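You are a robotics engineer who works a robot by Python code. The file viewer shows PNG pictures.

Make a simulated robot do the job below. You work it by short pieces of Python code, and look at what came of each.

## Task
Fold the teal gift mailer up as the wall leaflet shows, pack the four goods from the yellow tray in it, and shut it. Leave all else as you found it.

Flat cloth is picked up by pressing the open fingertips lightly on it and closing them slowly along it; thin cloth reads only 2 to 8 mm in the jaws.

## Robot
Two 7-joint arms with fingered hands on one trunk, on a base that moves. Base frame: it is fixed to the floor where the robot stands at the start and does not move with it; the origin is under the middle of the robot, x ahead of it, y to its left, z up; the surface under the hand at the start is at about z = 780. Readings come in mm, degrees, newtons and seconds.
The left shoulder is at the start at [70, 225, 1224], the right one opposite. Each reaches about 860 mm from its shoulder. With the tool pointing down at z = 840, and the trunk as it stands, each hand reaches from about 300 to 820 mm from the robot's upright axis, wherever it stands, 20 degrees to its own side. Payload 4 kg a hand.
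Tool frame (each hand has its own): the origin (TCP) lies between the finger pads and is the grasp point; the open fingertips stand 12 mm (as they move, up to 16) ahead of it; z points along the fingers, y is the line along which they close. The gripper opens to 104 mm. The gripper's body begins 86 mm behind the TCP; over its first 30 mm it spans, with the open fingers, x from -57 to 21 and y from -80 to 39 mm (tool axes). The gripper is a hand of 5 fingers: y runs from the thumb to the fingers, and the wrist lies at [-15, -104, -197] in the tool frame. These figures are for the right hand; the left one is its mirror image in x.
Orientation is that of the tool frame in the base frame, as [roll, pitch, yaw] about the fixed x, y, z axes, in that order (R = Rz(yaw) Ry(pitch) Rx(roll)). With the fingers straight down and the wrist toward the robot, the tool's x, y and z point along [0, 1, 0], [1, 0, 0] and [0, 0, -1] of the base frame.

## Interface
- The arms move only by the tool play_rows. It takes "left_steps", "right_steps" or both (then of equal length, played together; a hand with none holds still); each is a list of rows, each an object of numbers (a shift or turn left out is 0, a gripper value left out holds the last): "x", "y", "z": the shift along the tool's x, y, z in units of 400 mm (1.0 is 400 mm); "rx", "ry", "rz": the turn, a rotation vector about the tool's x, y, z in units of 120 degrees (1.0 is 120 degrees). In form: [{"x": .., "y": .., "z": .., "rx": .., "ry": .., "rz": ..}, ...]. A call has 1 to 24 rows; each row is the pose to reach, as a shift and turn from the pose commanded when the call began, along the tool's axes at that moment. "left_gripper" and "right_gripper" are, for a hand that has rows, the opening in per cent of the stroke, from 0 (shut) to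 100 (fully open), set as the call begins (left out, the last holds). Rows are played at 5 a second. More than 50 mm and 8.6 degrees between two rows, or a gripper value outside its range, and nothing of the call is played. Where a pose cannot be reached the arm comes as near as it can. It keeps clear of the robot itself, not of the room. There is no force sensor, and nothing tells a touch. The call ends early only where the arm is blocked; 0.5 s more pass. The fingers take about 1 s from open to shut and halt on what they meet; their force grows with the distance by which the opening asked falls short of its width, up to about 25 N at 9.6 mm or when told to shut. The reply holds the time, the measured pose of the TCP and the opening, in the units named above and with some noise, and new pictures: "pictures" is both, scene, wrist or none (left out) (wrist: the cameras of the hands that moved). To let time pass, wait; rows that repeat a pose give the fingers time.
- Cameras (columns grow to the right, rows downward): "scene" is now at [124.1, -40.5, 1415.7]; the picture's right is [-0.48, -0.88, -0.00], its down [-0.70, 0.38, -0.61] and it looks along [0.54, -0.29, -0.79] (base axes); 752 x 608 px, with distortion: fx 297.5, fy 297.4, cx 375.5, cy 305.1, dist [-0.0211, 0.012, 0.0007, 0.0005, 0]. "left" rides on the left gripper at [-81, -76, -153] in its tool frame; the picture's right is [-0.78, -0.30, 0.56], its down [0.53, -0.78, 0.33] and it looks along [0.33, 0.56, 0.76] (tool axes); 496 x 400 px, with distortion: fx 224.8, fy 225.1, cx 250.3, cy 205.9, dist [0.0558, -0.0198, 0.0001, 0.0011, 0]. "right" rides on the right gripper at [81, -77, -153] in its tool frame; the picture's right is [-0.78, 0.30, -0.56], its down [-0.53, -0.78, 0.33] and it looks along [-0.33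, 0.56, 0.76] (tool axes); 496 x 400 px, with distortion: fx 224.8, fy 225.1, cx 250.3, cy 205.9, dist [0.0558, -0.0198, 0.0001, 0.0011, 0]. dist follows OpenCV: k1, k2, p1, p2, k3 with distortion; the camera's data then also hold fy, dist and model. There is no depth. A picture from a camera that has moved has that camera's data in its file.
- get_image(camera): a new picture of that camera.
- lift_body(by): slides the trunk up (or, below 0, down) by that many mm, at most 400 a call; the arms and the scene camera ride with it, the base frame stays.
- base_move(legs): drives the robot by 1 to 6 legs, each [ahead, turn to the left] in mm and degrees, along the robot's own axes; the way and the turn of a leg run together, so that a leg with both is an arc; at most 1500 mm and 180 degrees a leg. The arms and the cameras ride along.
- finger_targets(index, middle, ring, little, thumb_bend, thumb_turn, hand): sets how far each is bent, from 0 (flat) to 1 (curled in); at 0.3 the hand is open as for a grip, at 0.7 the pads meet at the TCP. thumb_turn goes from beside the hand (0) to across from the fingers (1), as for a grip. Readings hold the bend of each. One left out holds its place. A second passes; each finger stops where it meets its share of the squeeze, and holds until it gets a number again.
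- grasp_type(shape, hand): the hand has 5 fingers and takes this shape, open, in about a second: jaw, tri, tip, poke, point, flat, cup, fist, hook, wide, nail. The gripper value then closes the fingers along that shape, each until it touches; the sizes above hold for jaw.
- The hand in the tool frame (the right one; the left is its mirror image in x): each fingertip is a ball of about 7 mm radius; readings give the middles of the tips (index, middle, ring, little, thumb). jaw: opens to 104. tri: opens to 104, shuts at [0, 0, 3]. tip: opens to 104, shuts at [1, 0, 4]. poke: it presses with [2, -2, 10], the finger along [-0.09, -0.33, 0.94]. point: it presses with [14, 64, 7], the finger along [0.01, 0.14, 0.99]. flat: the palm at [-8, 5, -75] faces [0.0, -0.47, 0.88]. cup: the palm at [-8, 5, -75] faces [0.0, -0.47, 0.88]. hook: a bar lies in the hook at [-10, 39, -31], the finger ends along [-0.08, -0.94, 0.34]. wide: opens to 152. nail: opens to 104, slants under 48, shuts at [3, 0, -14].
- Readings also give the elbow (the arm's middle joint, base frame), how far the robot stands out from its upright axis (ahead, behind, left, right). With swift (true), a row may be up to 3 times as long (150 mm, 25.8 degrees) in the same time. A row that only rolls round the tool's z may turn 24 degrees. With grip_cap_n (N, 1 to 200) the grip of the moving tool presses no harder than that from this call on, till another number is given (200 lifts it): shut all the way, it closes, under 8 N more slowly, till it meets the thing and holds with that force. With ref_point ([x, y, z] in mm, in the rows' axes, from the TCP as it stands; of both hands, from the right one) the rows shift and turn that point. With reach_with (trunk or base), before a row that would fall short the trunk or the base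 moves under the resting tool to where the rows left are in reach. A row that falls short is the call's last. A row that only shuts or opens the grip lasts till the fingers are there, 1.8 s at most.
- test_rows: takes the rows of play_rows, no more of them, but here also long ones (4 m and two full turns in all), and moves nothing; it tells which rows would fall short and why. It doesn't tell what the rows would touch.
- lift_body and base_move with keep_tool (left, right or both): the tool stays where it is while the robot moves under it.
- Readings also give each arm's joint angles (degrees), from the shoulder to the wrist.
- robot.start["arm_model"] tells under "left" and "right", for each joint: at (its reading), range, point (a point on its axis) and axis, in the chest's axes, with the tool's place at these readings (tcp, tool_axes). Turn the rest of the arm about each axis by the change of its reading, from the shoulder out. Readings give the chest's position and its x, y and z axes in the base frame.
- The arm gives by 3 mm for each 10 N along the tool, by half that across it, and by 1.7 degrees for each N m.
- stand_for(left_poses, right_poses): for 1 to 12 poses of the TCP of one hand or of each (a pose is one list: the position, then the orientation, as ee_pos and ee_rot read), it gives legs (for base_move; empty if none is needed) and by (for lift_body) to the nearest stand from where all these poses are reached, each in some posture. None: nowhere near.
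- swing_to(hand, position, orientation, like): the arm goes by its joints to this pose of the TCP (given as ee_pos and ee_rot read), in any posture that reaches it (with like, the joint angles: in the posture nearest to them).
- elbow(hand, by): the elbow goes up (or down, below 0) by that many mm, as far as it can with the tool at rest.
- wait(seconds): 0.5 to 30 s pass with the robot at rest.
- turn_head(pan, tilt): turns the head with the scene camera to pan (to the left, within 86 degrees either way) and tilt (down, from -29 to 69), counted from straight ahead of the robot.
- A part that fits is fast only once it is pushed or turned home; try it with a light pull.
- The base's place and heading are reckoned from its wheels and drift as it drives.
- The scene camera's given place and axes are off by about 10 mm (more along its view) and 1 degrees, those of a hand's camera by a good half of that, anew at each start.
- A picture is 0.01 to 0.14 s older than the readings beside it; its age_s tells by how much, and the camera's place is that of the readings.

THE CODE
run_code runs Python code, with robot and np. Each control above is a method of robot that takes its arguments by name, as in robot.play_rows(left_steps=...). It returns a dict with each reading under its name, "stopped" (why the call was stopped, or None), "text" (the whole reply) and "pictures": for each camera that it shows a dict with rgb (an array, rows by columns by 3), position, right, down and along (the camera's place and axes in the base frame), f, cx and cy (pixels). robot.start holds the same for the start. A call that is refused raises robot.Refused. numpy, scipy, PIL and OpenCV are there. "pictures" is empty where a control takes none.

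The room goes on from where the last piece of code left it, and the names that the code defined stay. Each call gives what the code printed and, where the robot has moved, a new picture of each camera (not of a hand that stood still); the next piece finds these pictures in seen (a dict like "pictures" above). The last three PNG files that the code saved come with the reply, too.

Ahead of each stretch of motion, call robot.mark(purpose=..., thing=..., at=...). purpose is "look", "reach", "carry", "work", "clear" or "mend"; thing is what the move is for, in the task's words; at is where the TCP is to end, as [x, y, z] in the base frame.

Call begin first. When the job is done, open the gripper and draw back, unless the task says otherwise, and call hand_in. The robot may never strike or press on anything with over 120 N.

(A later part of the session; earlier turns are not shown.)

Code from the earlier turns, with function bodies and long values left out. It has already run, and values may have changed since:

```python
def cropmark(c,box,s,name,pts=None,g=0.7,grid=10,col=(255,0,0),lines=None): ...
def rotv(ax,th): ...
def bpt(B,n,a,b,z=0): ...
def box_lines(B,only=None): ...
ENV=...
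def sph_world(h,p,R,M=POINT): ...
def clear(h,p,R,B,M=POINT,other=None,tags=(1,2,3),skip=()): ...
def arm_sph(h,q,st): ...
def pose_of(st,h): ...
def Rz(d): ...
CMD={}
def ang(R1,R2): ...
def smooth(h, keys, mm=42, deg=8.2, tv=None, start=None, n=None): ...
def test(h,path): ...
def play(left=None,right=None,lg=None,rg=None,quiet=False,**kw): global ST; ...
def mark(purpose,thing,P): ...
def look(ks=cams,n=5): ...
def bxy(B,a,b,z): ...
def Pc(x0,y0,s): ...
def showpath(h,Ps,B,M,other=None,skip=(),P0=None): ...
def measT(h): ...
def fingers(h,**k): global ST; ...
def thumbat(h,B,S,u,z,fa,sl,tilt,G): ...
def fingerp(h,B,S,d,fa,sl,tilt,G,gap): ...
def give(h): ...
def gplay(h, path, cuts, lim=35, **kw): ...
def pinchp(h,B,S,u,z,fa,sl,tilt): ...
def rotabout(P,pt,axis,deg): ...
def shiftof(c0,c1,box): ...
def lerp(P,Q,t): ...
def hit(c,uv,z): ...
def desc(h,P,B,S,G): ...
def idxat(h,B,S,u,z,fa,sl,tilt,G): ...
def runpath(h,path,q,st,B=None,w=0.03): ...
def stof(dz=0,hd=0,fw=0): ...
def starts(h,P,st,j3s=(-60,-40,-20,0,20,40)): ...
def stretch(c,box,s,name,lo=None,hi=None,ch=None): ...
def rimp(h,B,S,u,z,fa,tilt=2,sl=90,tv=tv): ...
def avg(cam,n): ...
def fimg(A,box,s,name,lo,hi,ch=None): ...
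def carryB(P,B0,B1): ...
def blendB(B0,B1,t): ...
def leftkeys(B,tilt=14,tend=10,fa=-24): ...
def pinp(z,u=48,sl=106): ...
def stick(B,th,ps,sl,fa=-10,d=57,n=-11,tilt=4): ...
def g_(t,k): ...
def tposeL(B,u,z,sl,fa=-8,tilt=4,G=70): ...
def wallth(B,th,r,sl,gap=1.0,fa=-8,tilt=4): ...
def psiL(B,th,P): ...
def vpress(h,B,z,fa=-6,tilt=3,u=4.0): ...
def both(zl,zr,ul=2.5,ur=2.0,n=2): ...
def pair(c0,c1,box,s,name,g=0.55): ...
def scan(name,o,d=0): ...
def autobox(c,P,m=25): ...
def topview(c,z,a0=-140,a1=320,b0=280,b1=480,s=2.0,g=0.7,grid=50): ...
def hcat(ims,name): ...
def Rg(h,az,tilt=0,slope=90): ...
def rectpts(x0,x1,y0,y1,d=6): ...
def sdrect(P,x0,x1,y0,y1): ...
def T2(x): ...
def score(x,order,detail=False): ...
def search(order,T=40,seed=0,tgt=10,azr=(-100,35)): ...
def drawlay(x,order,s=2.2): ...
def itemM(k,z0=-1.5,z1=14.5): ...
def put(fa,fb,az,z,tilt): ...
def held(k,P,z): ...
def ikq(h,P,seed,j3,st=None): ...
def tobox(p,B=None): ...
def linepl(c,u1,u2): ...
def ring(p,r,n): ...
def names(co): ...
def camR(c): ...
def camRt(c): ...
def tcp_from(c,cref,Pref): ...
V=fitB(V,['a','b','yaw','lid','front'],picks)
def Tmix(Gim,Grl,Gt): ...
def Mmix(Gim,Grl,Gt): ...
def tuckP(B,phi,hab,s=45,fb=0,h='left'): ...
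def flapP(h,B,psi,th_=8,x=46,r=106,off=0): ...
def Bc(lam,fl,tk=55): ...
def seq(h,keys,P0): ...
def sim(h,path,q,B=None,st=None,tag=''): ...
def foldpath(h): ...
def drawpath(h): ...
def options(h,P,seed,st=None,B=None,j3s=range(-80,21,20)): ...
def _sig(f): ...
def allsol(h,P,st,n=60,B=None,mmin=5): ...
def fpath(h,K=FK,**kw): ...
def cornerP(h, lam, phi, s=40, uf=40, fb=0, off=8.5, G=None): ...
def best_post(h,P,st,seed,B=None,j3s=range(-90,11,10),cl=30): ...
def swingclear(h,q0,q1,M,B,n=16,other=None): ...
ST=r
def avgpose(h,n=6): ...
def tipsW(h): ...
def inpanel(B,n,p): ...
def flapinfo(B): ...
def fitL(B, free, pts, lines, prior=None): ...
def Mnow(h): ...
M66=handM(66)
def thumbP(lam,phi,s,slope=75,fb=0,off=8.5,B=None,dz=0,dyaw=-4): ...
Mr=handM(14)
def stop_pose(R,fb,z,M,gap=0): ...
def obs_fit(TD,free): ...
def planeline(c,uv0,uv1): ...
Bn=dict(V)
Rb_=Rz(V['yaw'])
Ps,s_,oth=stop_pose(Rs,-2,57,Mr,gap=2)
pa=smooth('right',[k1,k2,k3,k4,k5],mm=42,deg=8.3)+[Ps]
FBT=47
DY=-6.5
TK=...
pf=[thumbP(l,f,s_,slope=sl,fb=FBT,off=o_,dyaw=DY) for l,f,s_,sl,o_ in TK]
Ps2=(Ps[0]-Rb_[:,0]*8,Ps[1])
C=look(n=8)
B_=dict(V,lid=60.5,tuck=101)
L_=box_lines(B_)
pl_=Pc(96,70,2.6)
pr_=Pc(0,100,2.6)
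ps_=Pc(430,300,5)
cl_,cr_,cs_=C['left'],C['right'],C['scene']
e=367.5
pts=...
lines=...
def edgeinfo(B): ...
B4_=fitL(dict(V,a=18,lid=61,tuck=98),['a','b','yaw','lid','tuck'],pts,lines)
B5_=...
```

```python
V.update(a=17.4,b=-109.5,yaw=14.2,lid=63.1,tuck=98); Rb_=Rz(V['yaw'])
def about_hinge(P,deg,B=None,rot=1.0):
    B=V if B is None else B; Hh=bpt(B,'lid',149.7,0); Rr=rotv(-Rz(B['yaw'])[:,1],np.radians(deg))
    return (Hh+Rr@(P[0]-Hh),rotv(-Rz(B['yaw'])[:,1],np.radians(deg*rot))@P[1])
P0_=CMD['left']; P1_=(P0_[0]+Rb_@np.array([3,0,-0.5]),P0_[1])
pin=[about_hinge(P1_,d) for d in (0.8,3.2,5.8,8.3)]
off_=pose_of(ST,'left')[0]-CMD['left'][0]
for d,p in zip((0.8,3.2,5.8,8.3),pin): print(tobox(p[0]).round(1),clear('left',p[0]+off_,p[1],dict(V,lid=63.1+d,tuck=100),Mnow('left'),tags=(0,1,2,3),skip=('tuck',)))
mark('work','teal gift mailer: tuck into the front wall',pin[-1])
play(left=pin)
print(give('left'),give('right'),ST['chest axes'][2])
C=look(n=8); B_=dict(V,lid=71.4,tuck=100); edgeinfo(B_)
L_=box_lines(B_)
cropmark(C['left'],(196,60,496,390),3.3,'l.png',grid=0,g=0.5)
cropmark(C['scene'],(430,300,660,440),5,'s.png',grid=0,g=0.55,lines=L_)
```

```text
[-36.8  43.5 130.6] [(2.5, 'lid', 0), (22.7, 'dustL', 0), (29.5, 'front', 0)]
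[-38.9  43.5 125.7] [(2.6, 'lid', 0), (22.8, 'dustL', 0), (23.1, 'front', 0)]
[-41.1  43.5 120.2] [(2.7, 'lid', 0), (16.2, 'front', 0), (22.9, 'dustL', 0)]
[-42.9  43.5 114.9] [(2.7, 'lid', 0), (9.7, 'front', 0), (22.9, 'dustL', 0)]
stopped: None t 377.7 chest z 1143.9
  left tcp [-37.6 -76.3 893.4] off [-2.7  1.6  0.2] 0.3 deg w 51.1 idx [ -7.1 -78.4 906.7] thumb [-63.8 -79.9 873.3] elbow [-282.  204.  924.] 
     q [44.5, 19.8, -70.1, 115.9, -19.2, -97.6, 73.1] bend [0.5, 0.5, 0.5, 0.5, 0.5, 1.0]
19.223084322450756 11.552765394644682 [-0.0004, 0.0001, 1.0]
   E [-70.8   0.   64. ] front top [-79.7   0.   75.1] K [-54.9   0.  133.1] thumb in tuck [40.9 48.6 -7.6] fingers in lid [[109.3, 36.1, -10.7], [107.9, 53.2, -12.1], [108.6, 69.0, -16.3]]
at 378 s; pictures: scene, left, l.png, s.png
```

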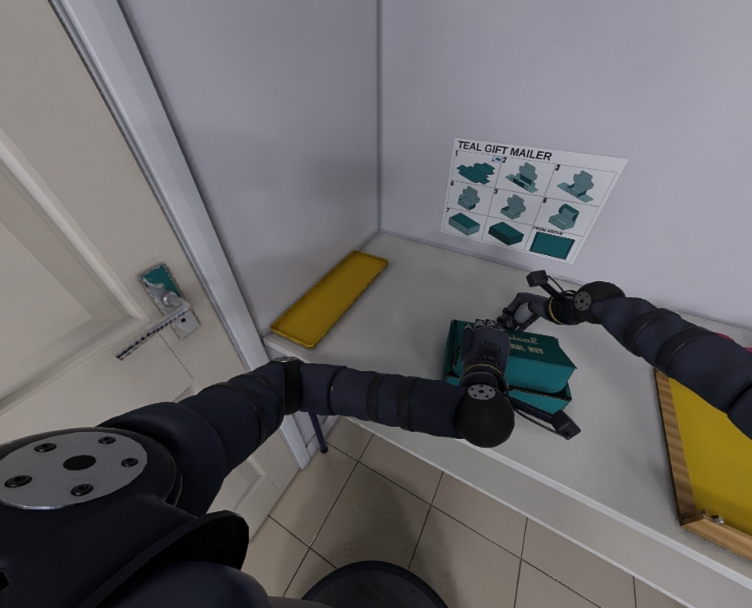

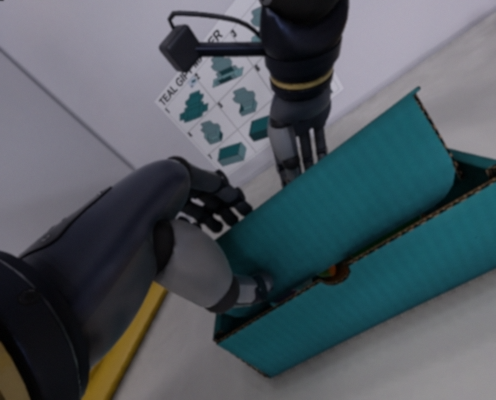

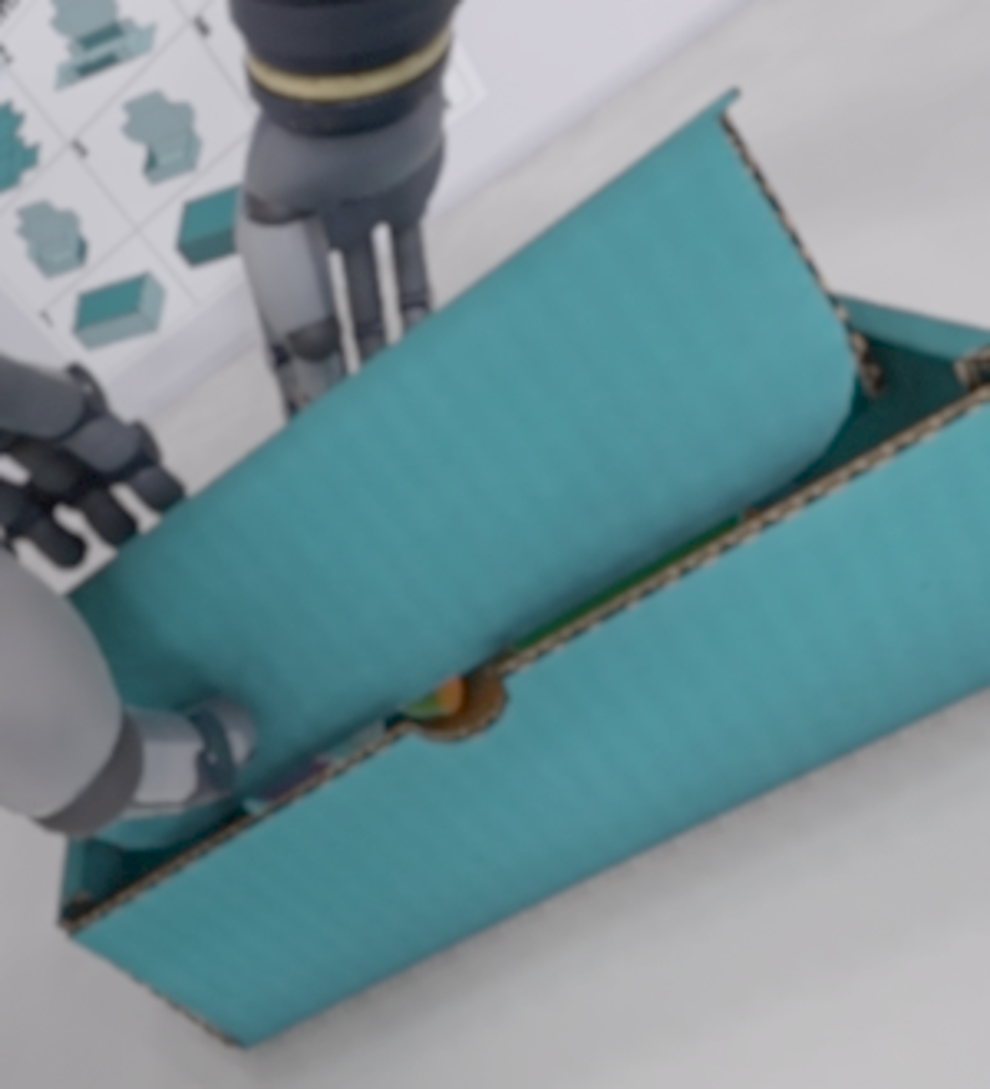

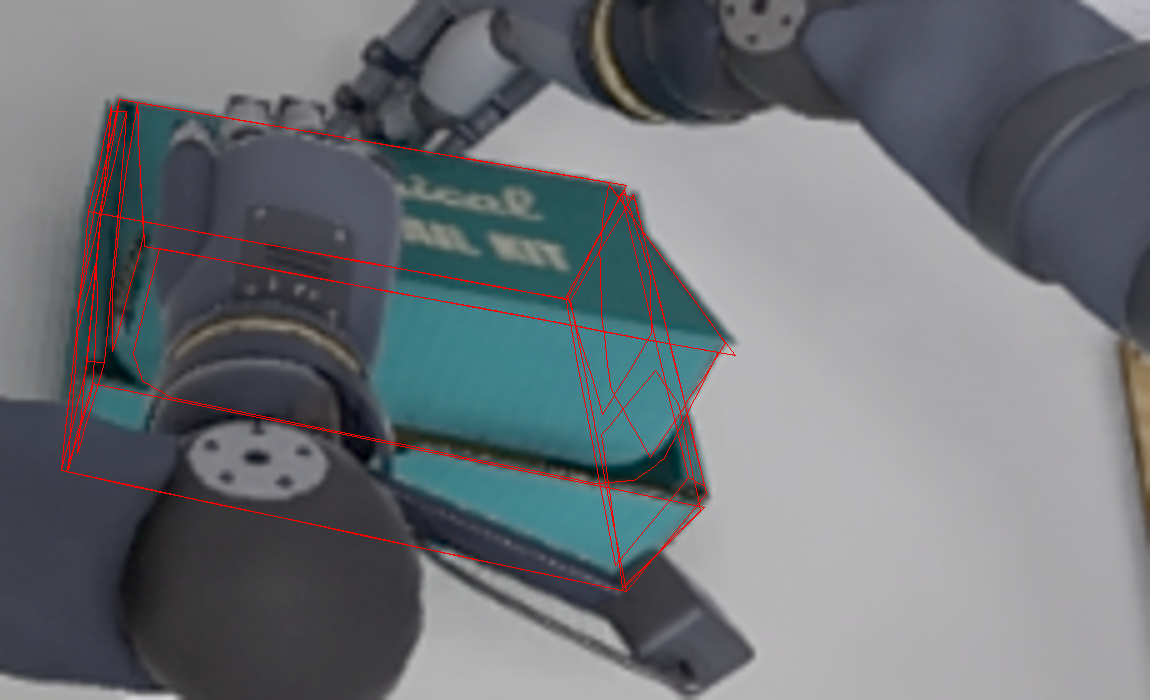

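```python
pl_=Pc(196,60,3.3); ps_=Pc(430,300,5); cl_,cr_,cs_=C['left'],C['right'],C['scene']
pts=[(cl_,'lid',(296.5,-102.5),pl_(738,92)),(cl_,'front',(-149,111),pl_(66,925)),(cl_,'front',(-74.5,111),pl_(243,1046)),
     (cs_,'back',(149.7,110.5),ps_(118,98)),(cs_,'back',(149.7,-110.5),ps_(628,185)),(cs_,'lid',(296.5,-102.5),ps_(735,342)),(cs_,'front',(-149,-111),ps_(703,500))]
lines=[(cl_,'tuck',(e,79),(e,-79),pl_(300,757)),(cl_,'tuck',(e,79),(e,-79),pl_(700,533)),(cl_,'lid',(296.5,102.5),(296.5,-102.5),pl_(250,450)),
       (cl_,'front',(-149,111),(-149,-111),pl_(250,820)),(cl_,'front',(-149,111),(-149,-111),pl_(880,452)),(cl_,'front',(-74.5,111),(-74.5,-111),pl_(900,728)),
       (cs_,'tuck',(e,79),(e,-79),ps_(500,446)),(cs_,'front',(-149,111),(-149,-111),ps_(550,470))]
B4_=fitL(dict(V,lid=69,tuck=104),['a','b','yaw','lid','tuck'],pts,lines); edgeinfo(B4_)
B5_=fitL(dict(V,lid=69,tuck=104),['a','b','yaw','lid','tuck','back','front','pitch','dz'],pts,lines,prior=dict(back=3,front=3,pitch=3,dz=5)); edgeinfo(B5_)
print(clear('left',*pose_of(ST,'left'),B5_,Mnow('left'),tags=(0,1,2,3)),tobox(tipsW('left'),B5_).round(1).tolist())
cropmark(C['left'],(196,60,496,390),3.3,'l.png',grid=0,g=0.5,lines=box_lines(B5_))
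```

```text
{'a': 19.8, 'b': -108.8, 'yaw': 13.3, 'lid': 69.3, 'tuck': 105.3} res [-2.6  1.2  2.8  1.1  3.2 -2.7  1.  -0.8  0.2  0.   0.3 -0.4 -0.6  1.1 -1.7  1.  -1.  -0.9 -3.1  0.7  1.1 -0.6]
   E [-64.8   0.   68.1] front top [-79.7   0.   75.1] K [-52.7  -0.  138.1] thumb in tuck [ 46.2  47.3 -14.4] fingers in lid [[112.4, 35.7, -5.4], [111.3, 52.9, -6.7], [112.4, 68.7, -10.8]]
{'a': 17.3, 'b': -108.4, 'yaw': 13.3, 'lid': 68.3, 'tuck': 107.2, 'back': 86.9, 'front': 87.3, 'pitch': -0.2, 'dz': 2.5} res [-0.9 -0.4 -0.4  0.7  1.  -0.6  0.6 -0.4  0.4  0.5  0.6  0.7 -0.5  0.4 -1.7  1.1 -0.8  1.2 -0.3 -0.4  0.9  0.1]
   E [-63.9   0.   69.6] front top [-77.7   0.   77.7] K [-54.2  -0.  139.9] thumb in tuck [ 46.9  46.3 -11.9] fingers in lid [[108.1, 34.8, -5.3], [107.0, 51.9, -6.6], [108.0, 67.7, -10.8]]
[(-2.4, 'lid', 0), (3.6, 'tuck', 0), (9.8, 'front', 0)] [[-16.8, 34.8, 128.4], [-15.4, 51.9, 129.0], [-14.5, 67.7, 133.3], [-18.5, 83.1, 144.8], [-72.4, 46.3, 95.0]]
at 378 s; pictures: l.png
```

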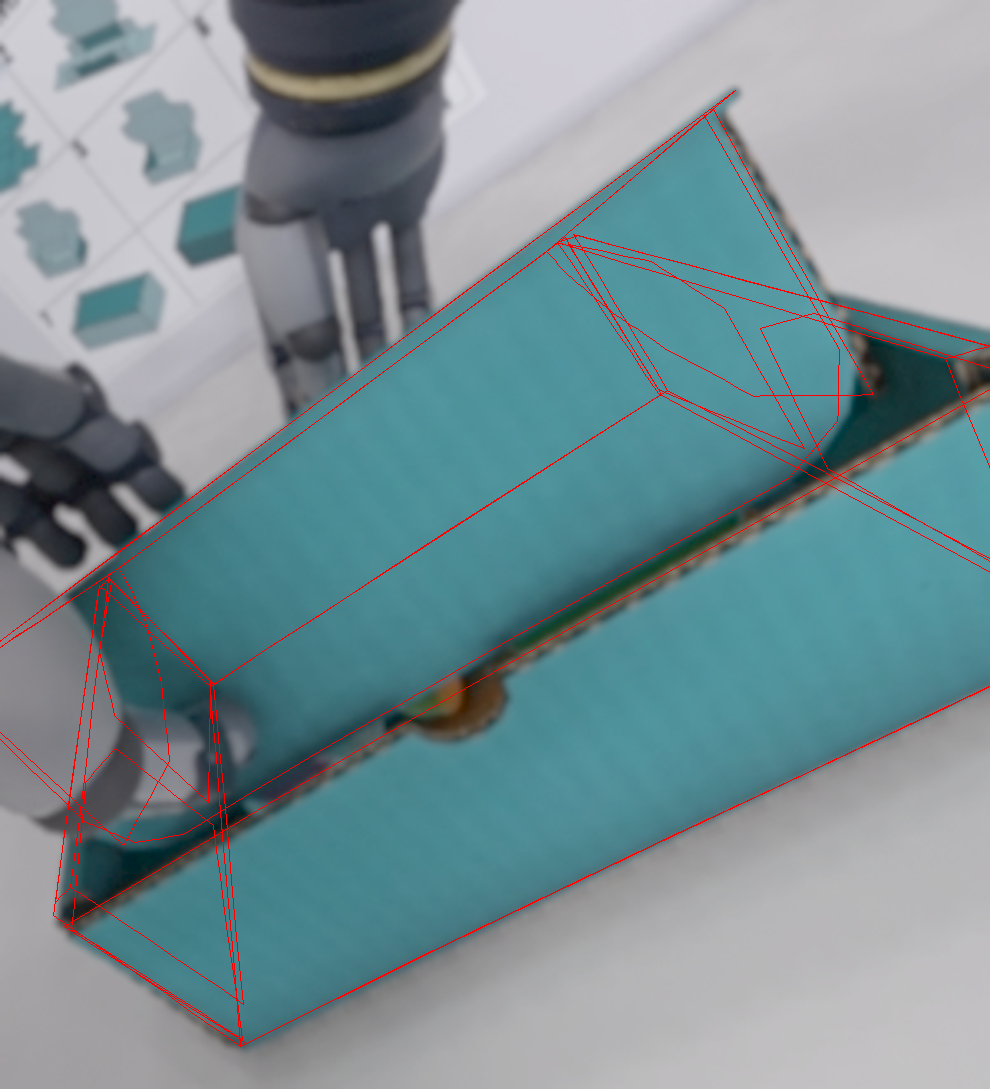

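```python
V.update(a=18.6,b=-108.6,yaw=13.3,lid=69.0,tuck=106); Rb_=Rz(V['yaw'])
Pa_=pose_of(ST,'left'); T_=np.array(ST['left_fingertips']); IDX=T_[0]
off_=Pa_[0]-CMD['left'][0]
il=inpanel(V,'lid',Pa_[0]+Pa_[1]@IDX); print('index in lid',(il-[149.7,0,0]).round(1))
def lidP(lam,r,slope,off,dyaw=DY+1.4,fb=None):
    R=Rg('left',V['yaw']+dyaw,0,slope); return (bpt(dict(V,lid=lam+4.4),'lid',149.7+r,il[1] if fb is None else fb,-off)-R@IDX,R)
print('ang to now',ang(lidP(64.6,110,57.7,5.5)[1],CMD['left'][1]))
KK=[(67,109,62.5,1.0),(69.5,107.5,69,0.8),(72,106,75.5,0.6)]
pk=[]
for l,r_,sl,w in KK:
    P_=lidP(l,r_,sl,5.0); print(l,'thumb',tobox(P_[0]+P_[1]@T_[4]).round(1),'index',tobox(P_[0]+P_[1]@IDX).round(1),clear('left',*P_,dict(V,lid=l+4.4,tuck=97),Mnow('left'),tags=(0,1,2,3),other=sph_world('right',*CMD['right'],Mr),skip=('lid',)))
    pk.append((P_[0]-off_*w,P_[1]))
print(test('left',pk)); sim('left',pk,ST['left_joint angles'],V)
print([clear('left',*p,None,M66,other=np.r_[sph_world('right',*CMD['right'],Mr),arm_sph('right',np.array(ST['right_joint angles']),ST)],skip=tuple(ENV))[0] for p in pk])
mark('work','teal gift mailer: tuck into the front wall',pk[-1])
play(left=pk)
print(give('left'),give('right'),ST['chest axes'][2])
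C=look(n=8); B_=dict(V,lid=75.5,tuck=95); edgeinfo(B_)
L_=box_lines(B_)
cropmark(C['left'],(176,100,496,400),3.3,'l.png',grid=0,g=0.5,lines=L_)
cropmark(C['scene'],(430,300,660,440),5,'s.png',grid=0,g=0.55,lines=L_)
```

```text
index in lid [111.4  35.3  -5.3]
ang to now 0.8680195079444718
67 thumb [-76.1  46.6  94.1] index [-18.1  35.3 123. ] [(1.4, 'tuck', 0), (11.0, 'front', 0), (18.7, 'dustL', 0)]
69.5 thumb [-79.6  46.8  96. ] index [-18.7  35.3 118.1] [(6.1, 'tuck', 0), (12.6, 'front', 0), (19.8, 'dustL', 0)]
72 thumb [-82.   47.   98.3] index [-19.   35.3 113.3] [(9.6, 'tuck', 0), (15.0, 'front', 0), (20.7, 'dustL', 0)]
every row is in reach
 3 rows end [  45.   16.  -58.  113.   -1. -102.   65.] elbow [-276.  184.  922.] margin 13 (72, 'torso') dq 7 min|j6| 98
[(69.3, 'other', 1), (65.0, 'other', 1), (60.0, 'other', 1)]
stopped: None t 378.9 chest z 1144.6
  left tcp [-39.3 -76.1 889.5] off [0.2 1.9 1.8] 0.4 deg w 51.1 idx [ -7.1 -77.8 892.9] thumb [-70.1 -80.7 878.1] elbow [-271.  195.  930.] 
     q [46.3, 17.2, -60.2, 113.3, 0.4, -102.1, 66.9] bend [0.51, 0.49, 0.5, 0.5, 0.51, 1.0]
14.805626638496536 11.480527763525473 [-0.0002, 0.0, 1.0]
   E [-75.7   0.   54.4] front top [-79.7   0.   75.1] K [-58.6  -0.  123.3] thumb in tuck [ 28.   47.6 -15. ] fingers in lid [[105.5, 35.9, -4.9], [101.7, 52.8, -8.0], [102.8, 68.6, -11.2]]
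at 379 s; pictures: scene, left, l.png, s.png
```

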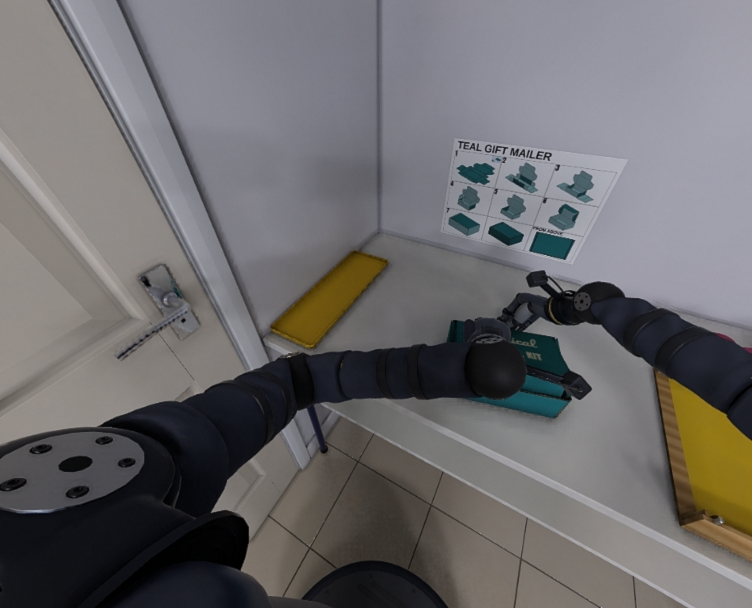

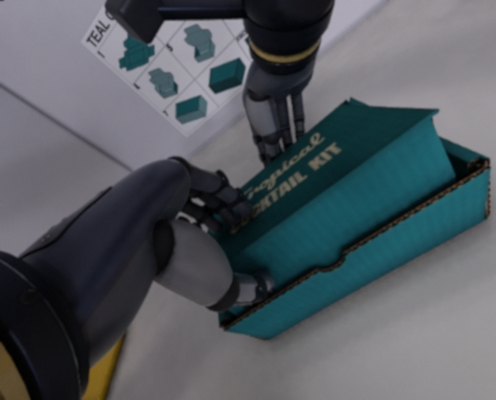

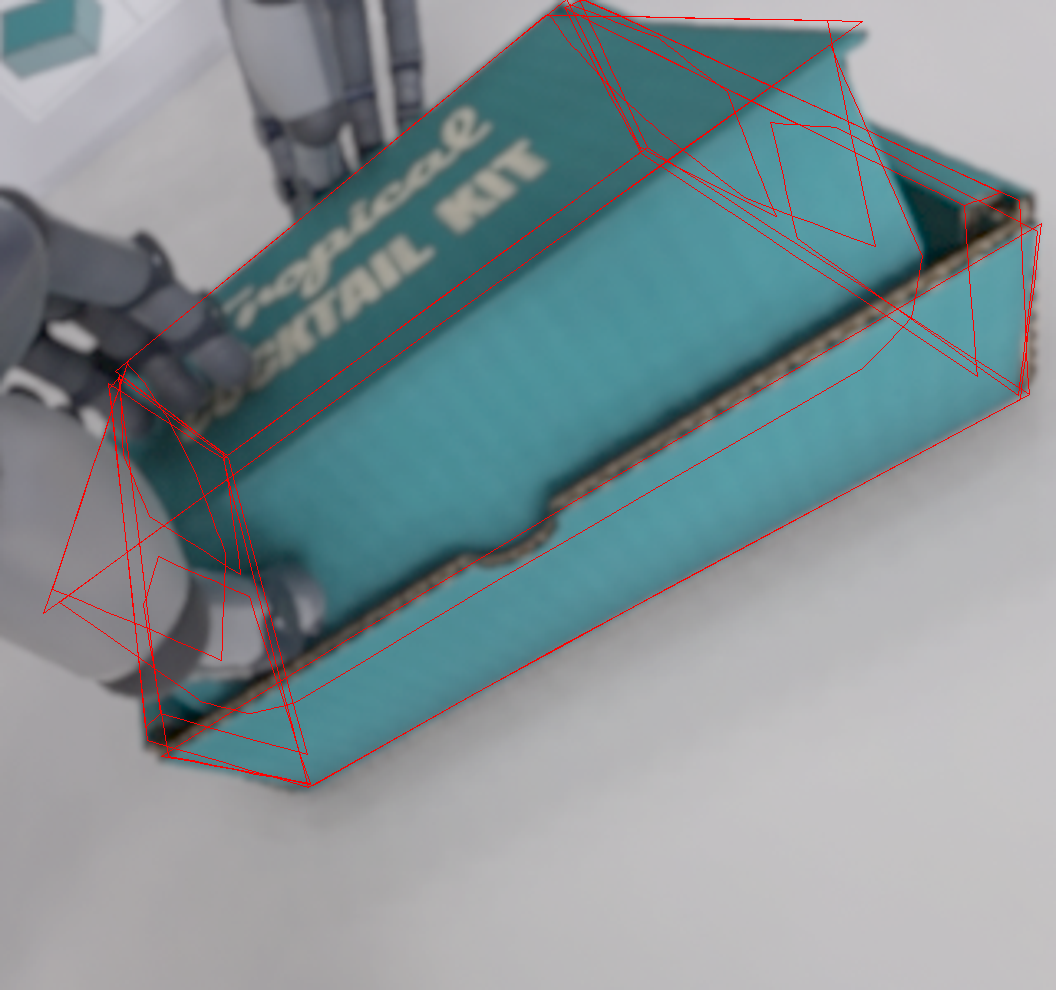

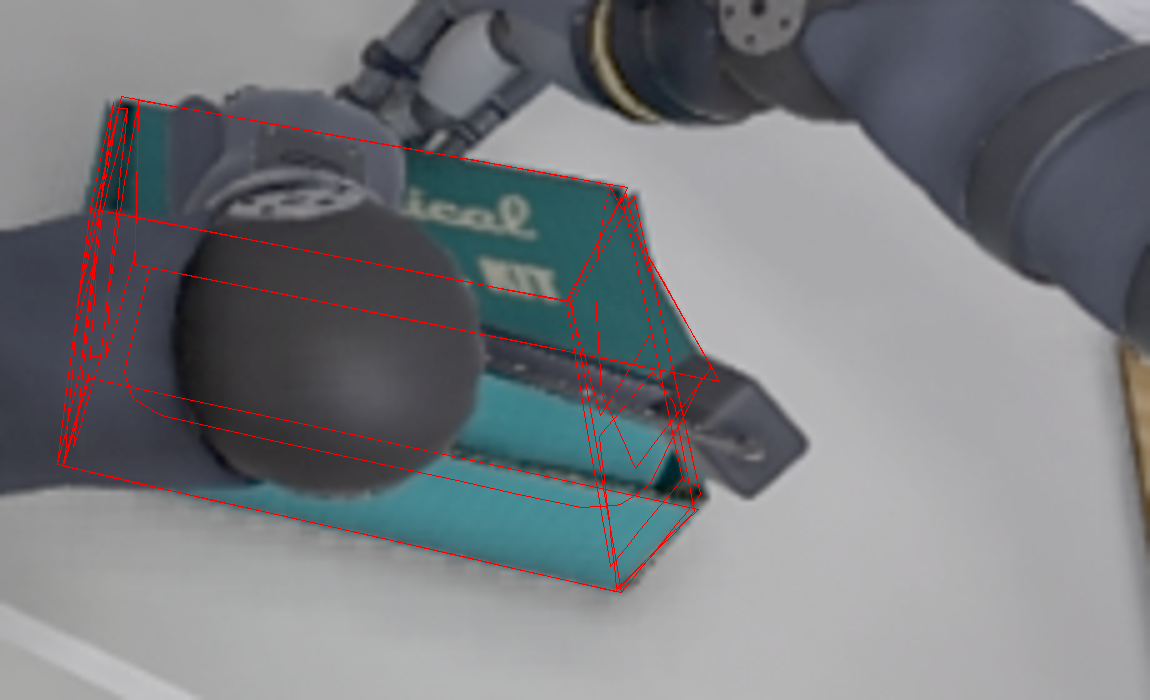

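```python
Mo=Mmix(66,66,118)
KK=[(76,106,76),(80,106,76),(84,106,76)]
pk=[lidP(l,r_,sl,5.0) for l,r_,sl in KK]
for (l,_,_),p in zip(KK+[(92,0,0)],pk+[lidP(92,106,76,5.0)]): print(l,clear('left',*p,dict(V,lid=l+4.4,tuck=92),Mo,tags=(0,1,2,3),skip=('lid',)))
P0_=CMD['right']; Pe=(bxy(V,40,-215,175),Rg('right',V['yaw']+15,-20,72))
pw=smooth('right',[(P0_[0]+Rb_@np.array([10,-18,26]),P0_[1]),(bxy(V,105,-110,145),lerp(P0_,Pe,0.4)[1]),Pe],mm=44,deg=8.3)
showpath('right',pw,dict(V,lid=80,tuck=92),[Mr,Mr]+[M66]*10,other=np.r_[sph_world('left',*pk[0],Mo),sph_world('left',*pk[-1],Mo)])
sim('right',pw,ST['right_joint angles'],V); print(test('right',pw),test('left',pk))
mark('work','teal gift mailer: press the lid shut',pk[-1])
fingers('left',thumb_bend=0.3)
play(left=pk,right=pw,rg=60)
print(give('left'),ST['chest axes'][2])
C=look(n=8); B_=dict(V,lid=87.5,tuck=90); edgeinfo(B_)
L_=box_lines(B_)
cropmark(C['left'],(176,70,496,400),3.3,'l.png',grid=0,g=0.5,lines=L_)
cropmark(C['right'],(0,100,400,400),2.6,'r.png',grid=0,g=0.5,lines=L_)
```

```text
76 [(20.7, 'dustL', 0), (24.1, 'front', 0), (33.1, 'tuck', 0)]
80 [(20.8, 'dustL', 0), (24.3, 'front', 0), (33.1, 'tuck', 0)]
84 [(20.8, 'dustL', 0), (25.3, 'front', 0), (30.4, 'inL', 0)]
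92 [(19.9, 'inL', 0), (19.9, 'rimL', 0), (20.6, 'dustL', 0)]
   0 [ 122. -102.  862.] d 30 0.0 [(7.6, 'back', 0), (7.6, 'lid', 0)]
   1 [ 135. -131.  890.] d 42 3.8 [(30.8, 'back', 0), (30.8, 'lid', 0)]
   2 [ 144. -166.  912.] d 42 3.9 [(43.1, 'lid', 0), (45.3, 'dustR', 0)]
   3 [ 145. -205.  928.] d 42 4.7 [(59.7, 'dustR', 0), (59.7, 'lid', 0)]
   4 [ 137. -244.  941.] d 42 5.5 [(84.9, 'dustR', 0), (84.9, 'lid', 0)]
   5 [ 121. -283.  950.] d 42 5.1 [(111.1, 'dustR', 0), (111.1, 'lid', 0)]
   6 [ 107. -309.  953.] d 30 3.3 [(128.6, 'dustR', 0), (128.6, 'lid', 0)]
 7 rows end [ 71.  44. -67.  71. 105. -43. -14.] elbow [-284. -556. 1073.] margin 34 (88, 'torso') dq 7 min|j6| 42
every row is in reach every row is in reach
stopped: None t 379.7 chest z 1144.6
  left tcp [-39.3 -76.1 889.2] off [0.2 1.9 1.5] 0.4 deg w 75.9 idx [ -7.1 -77.8 892.6] thumb [-94.8 -80.9 871.9] elbow [-271.  195.  930.] 
     q [46.3, 17.2, -60.2, 113.3, 0.4, -102.0, 67.0] bend [0.51, 0.49, 0.5, 0.5, 0.33, 1.0]
[[-6.2, 31.4, 4.8], [11.1, 34.7, 4.0], [26.8, 34.2, 0.4], [41.9, 35.7, -12.0], [3.0, -58.2, 2.4]]
stopped: None t 381.6 chest z 1144.6
  left tcp [-47.9 -79.5 866.6] off [-1.4 -1.1 -0.1] 0.4 deg w 76.7 idx [-15.8 -81.2 869.7] thumb [-104.5  -83.3  851.2] elbow [-280.  192.  919.] 
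     q [43.7, 17.8, -61.3, 113.2, -1.1, -100.2, 68.5] bend [0.51, 0.49, 0.5, 0.5, 0.33, 1.0]
  right tcp [ 107.4 -309.8  955.1] off [ 0.4 -1.2  1.8] 0.3 deg w 63.3 idx [ 136.2 -287.1  965.3] thumb [  74.3 -326.3  939.6] elbow [-279. -564. 1101.] 
     q [79.1, 46.2, -81.0, 72.0, 115.1, -37.2, -16.7] bend [0.46, 0.46, 0.46, 0.46, 0.45, 1.0]
11.687529717522843 [0.0, -0.0002, 1.0]
   E [-74.   -0.   22.9] front top [-79.7   0.   75.1] K [-65.5  -0.   93.4] thumb in tuck [ 26.2  53.  -45.7] fingers in lid [[108.5, 34.6, -2.6], [104.1, 51.6, -4.6], [104.5, 67.3, -7.9]]
at 382 s; pictures: scene, right, left, l.png, r.png
```

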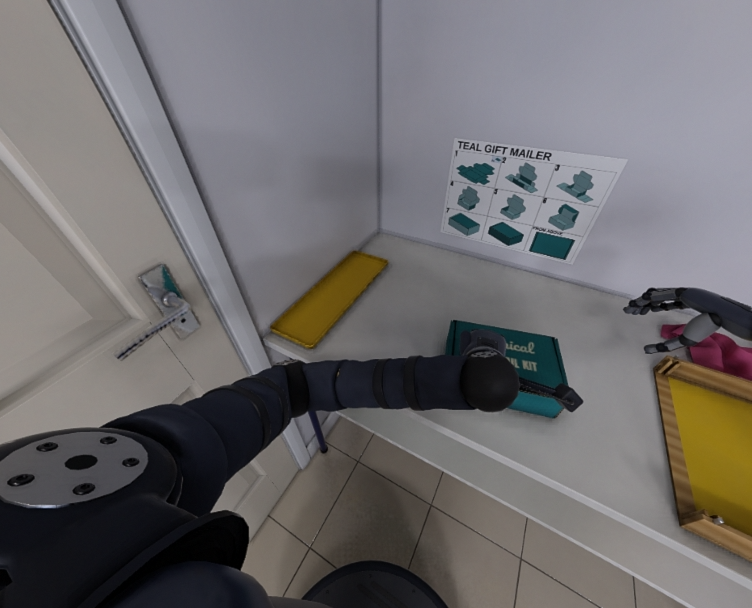

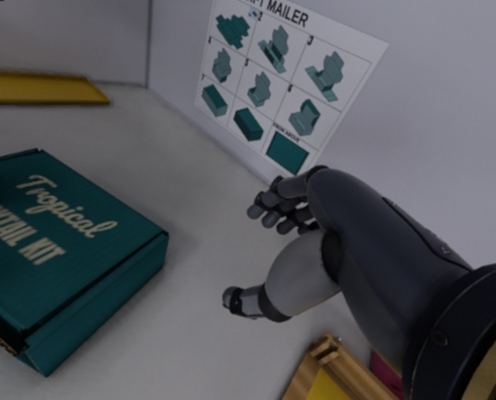

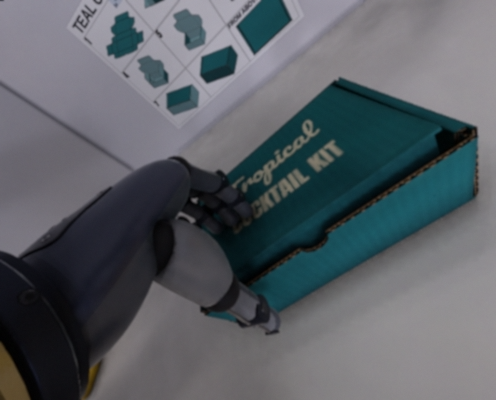

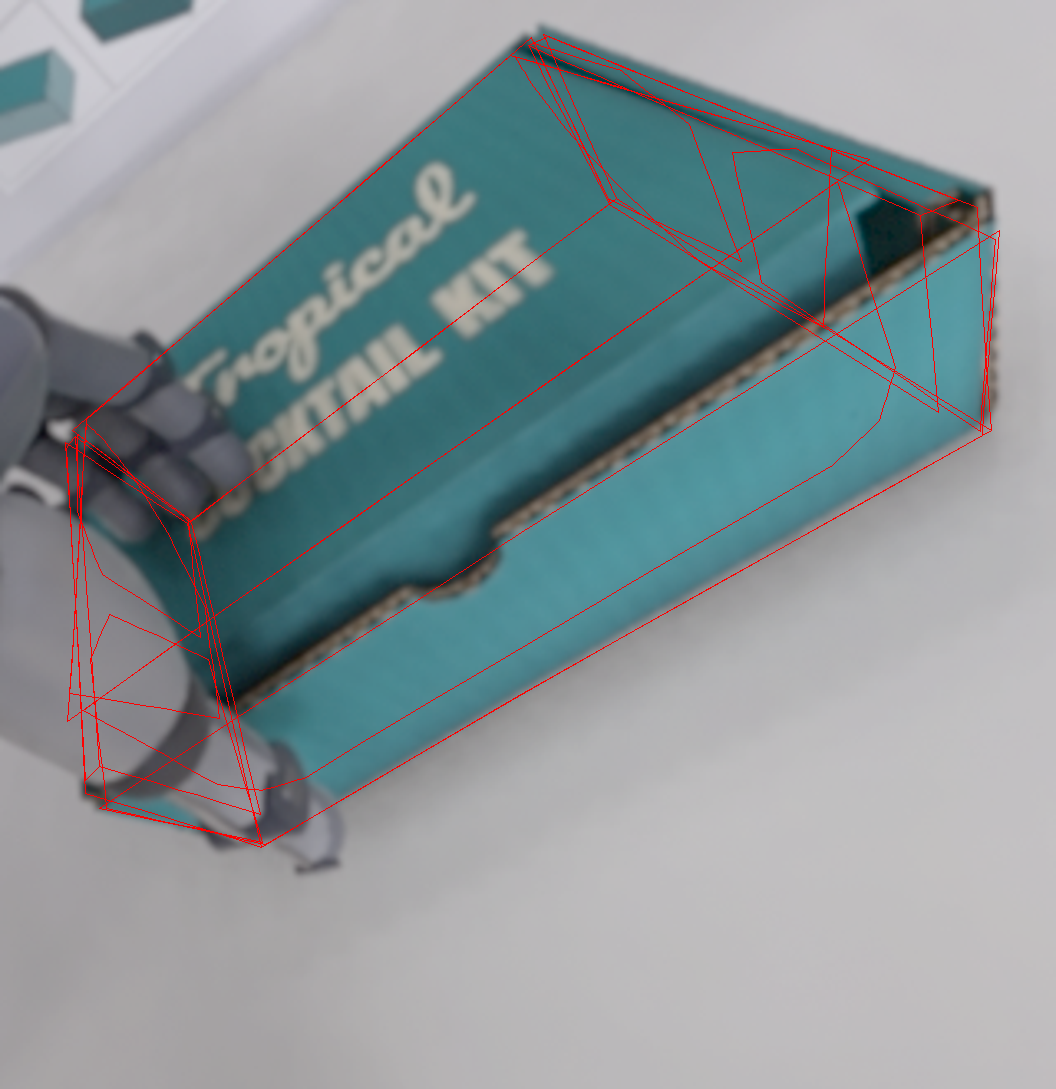

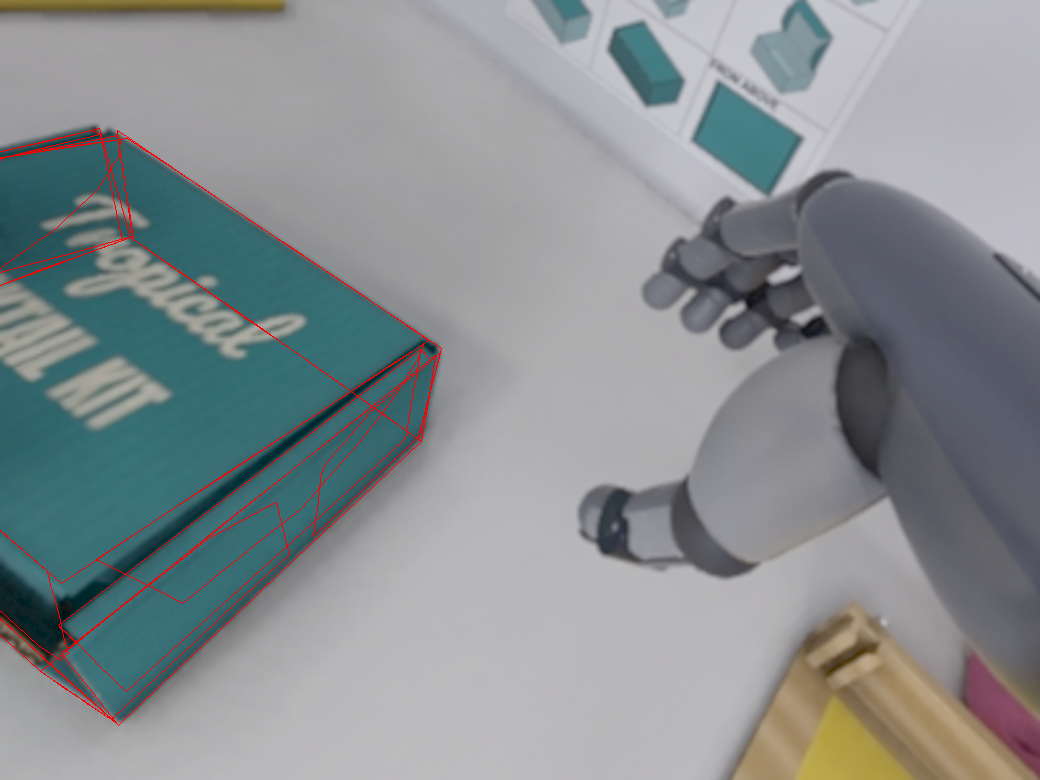

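```python
pl_=Pc(176,70,3.3); pr_=Pc(0,100,2.6); cl_,cr_,cs_=C['left'],C['right'],C['scene']
pts=[(cl_,'lid',(296.5,-102.5),pl_(880,186)),(cl_,'front',(-149,111),pl_(95,800)),(cl_,'front',(-149,-111),pl_(988,212)),(cl_,'front',(-74.5,-111),pl_(992,425)),(cl_,'back',(149.7,-110.5),pl_(530,35)),
     (cr_,'lid',(296.5,-102.5),pr_(62,598)),(cr_,'front',(-74.5,-111),pr_(120,718)),(cr_,'back',(149.7,-110.5),pr_(434,346)),(cr_,'back',(149.7,110.5),pr_(110,131))]
lines=[(cl_,'front',(-149,111),(-149,-111),pl_(330,640)),(cl_,'front',(-149,111),(-149,-111),pl_(750,368))]
B4_=fitL(dict(V,lid=90,tuck=88),['a','b','yaw','lid'],pts,lines); edgeinfo(B4_)
B5_=fitL(dict(V,lid=90,tuck=88),['a','b','yaw','lid','back','front','dz'],pts,lines,prior=dict(back=3,front=3,dz=5)); edgeinfo(B5_)
cropmark(C['left'],(396,100,496,200),10,'l.png',grid=0,g=0.5)
cropmark(C['right'],(0,270,120,390),8,'r.png',grid=0,g=0.5)
```

```text
{'a': 19.6, 'b': -108.9, 'yaw': 13.6, 'lid': 90.6} res [-1.4  0.3  2.2  1.7  2.7  3.5 -3.6  1.4 -0.1  0.2  4.1 -1.6  0.2  0.5  3.8  0.5  3.2 -0.1 -3.4 -3.5]
   E [-73.4   0.   14.9] front top [-79.7  -0.   75.1] K [-66.2   0.   85.5] thumb in tuck [ 17.4  54.1 -46.9] fingers in lid [[108.9, 35.3, -8.4], [104.4, 52.2, -10.2], [104.4, 68.0, -13.5]]
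{'a': 18.1, 'b': -108.9, 'yaw': 13.9, 'lid': 89.8, 'back': 86.5, 'front': 88.1, 'dz': 1.7} res [ 1.4 -0.4  0.6  0.3 -0.3 -0.1 -2.5  0.8 -0.4 -0.3  0.3  0.1 -1.2  1.   2.4  0.2 -0.1 -0.8 -0.7  0.4]
   E [-74.5   0.   16.4] front top [-77.  -0.  77.] K [-67.4  -0.   87. ] thumb in tuck [ 18.5  54.4 -43.8] fingers in lid [[106.0, 35.1, -7.0], [101.3, 52.0, -8.8], [101.3, 67.7, -12.1]]
at 382 s; pictures: l.png, r.png
```

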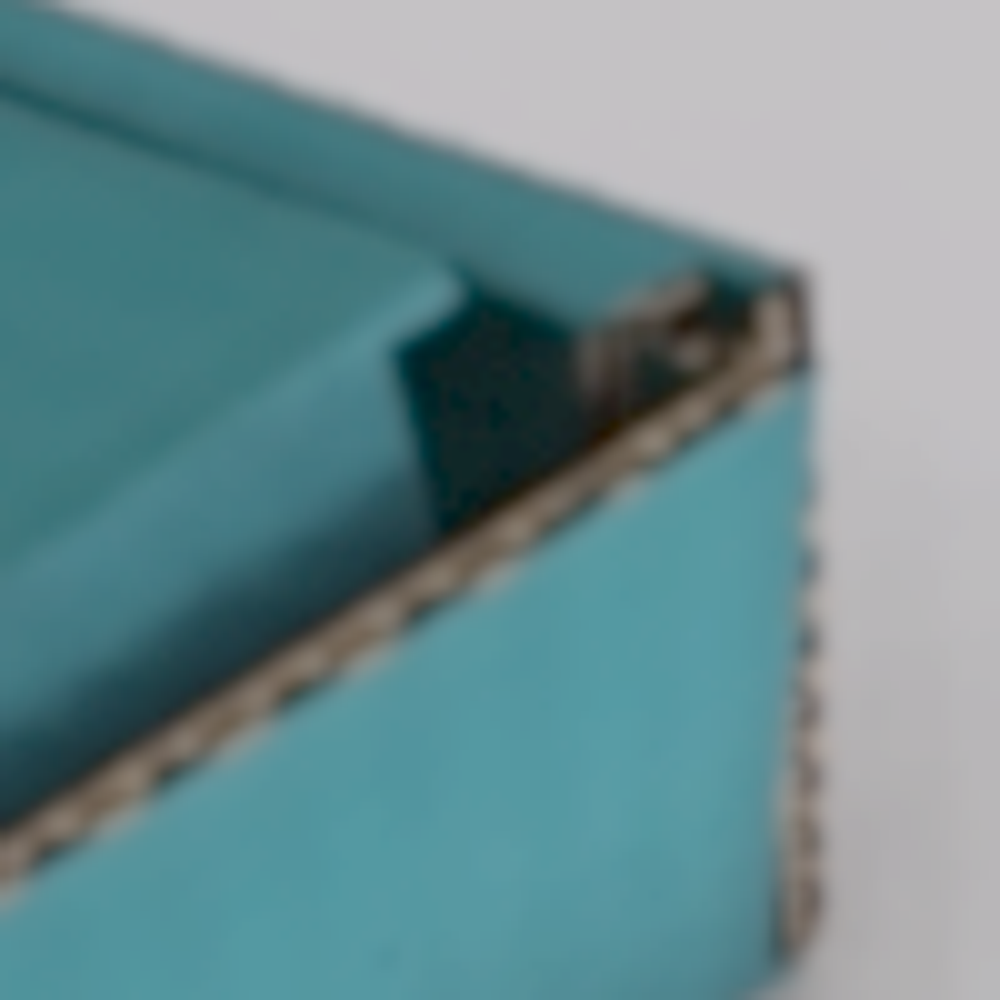

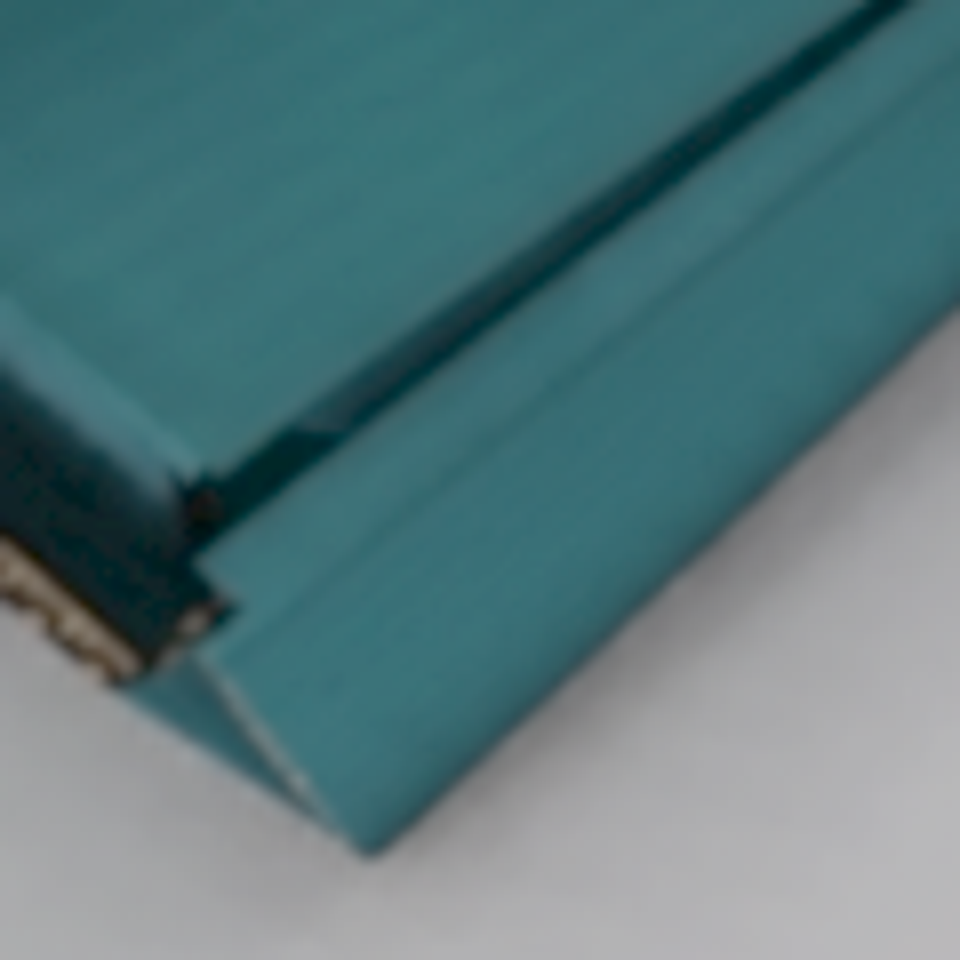

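```python
V.update(a=19.0,b=-108.9,yaw=13.7,lid=90.6,tuck=86); Rb_=Rz(V['yaw'])
P0_=CMD['left']; pk=[(P0_[0]+Rb_@np.array([-0.3,0,-d]),P0_[1]) for d in (4,7.5,10)]
mark('work','teal gift mailer: press the lid shut',pk[-1])
play(left=pk)
print(give('left'),ST['chest axes'][2],ST['left_fingertips'])
C=look(n=8); B_=dict(V,lid=95.4); edgeinfo(B_)
L_=box_lines(B_)
cropmark(C['left'],(176,60,496,360),3.3,'l.png',grid=0,g=0.5,lines=L_)
cropmark(C['right'],(0,270,120,390),8,'r.png',grid=0,g=0.5)
```

```text
stopped: None t 382.4 chest z 1144.6
  left tcp [-47.8 -78.3 859.1] off [-0.9  0.1  2.4] 0.4 deg w 76.7 idx [-15.6 -80.  862.2] thumb [-104.3  -82.1  843.6] elbow [-285.  194.  918.] 
     q [42.9, 18.0, -61.8, 112.7, -2.0, -99.2, 68.9] bend [0.51, 0.49, 0.5, 0.5, 0.33, 1.0]
8.868727644990166 [-0.0004, -0.0001, 1.0] [[-6.2, 31.4, 4.8], [11.1, 34.7, 4.0], [26.8, 34.2, 0.4], [41.9, 35.7, -12.0], [4.3, -58.6, 1.0]]
   E [-70.2  -0.    2.3] front top [-79.7   0.   75.1] K [-66.5   0.   73.2] thumb in tuck [ 10.3  55.3 -46.5] fingers in lid [[106.9, 36.2, -10.0], [102.2, 53.2, -11.5], [101.9, 68.9, -14.8]]
at 382 s; pictures: scene, left, l.png, r.png
```

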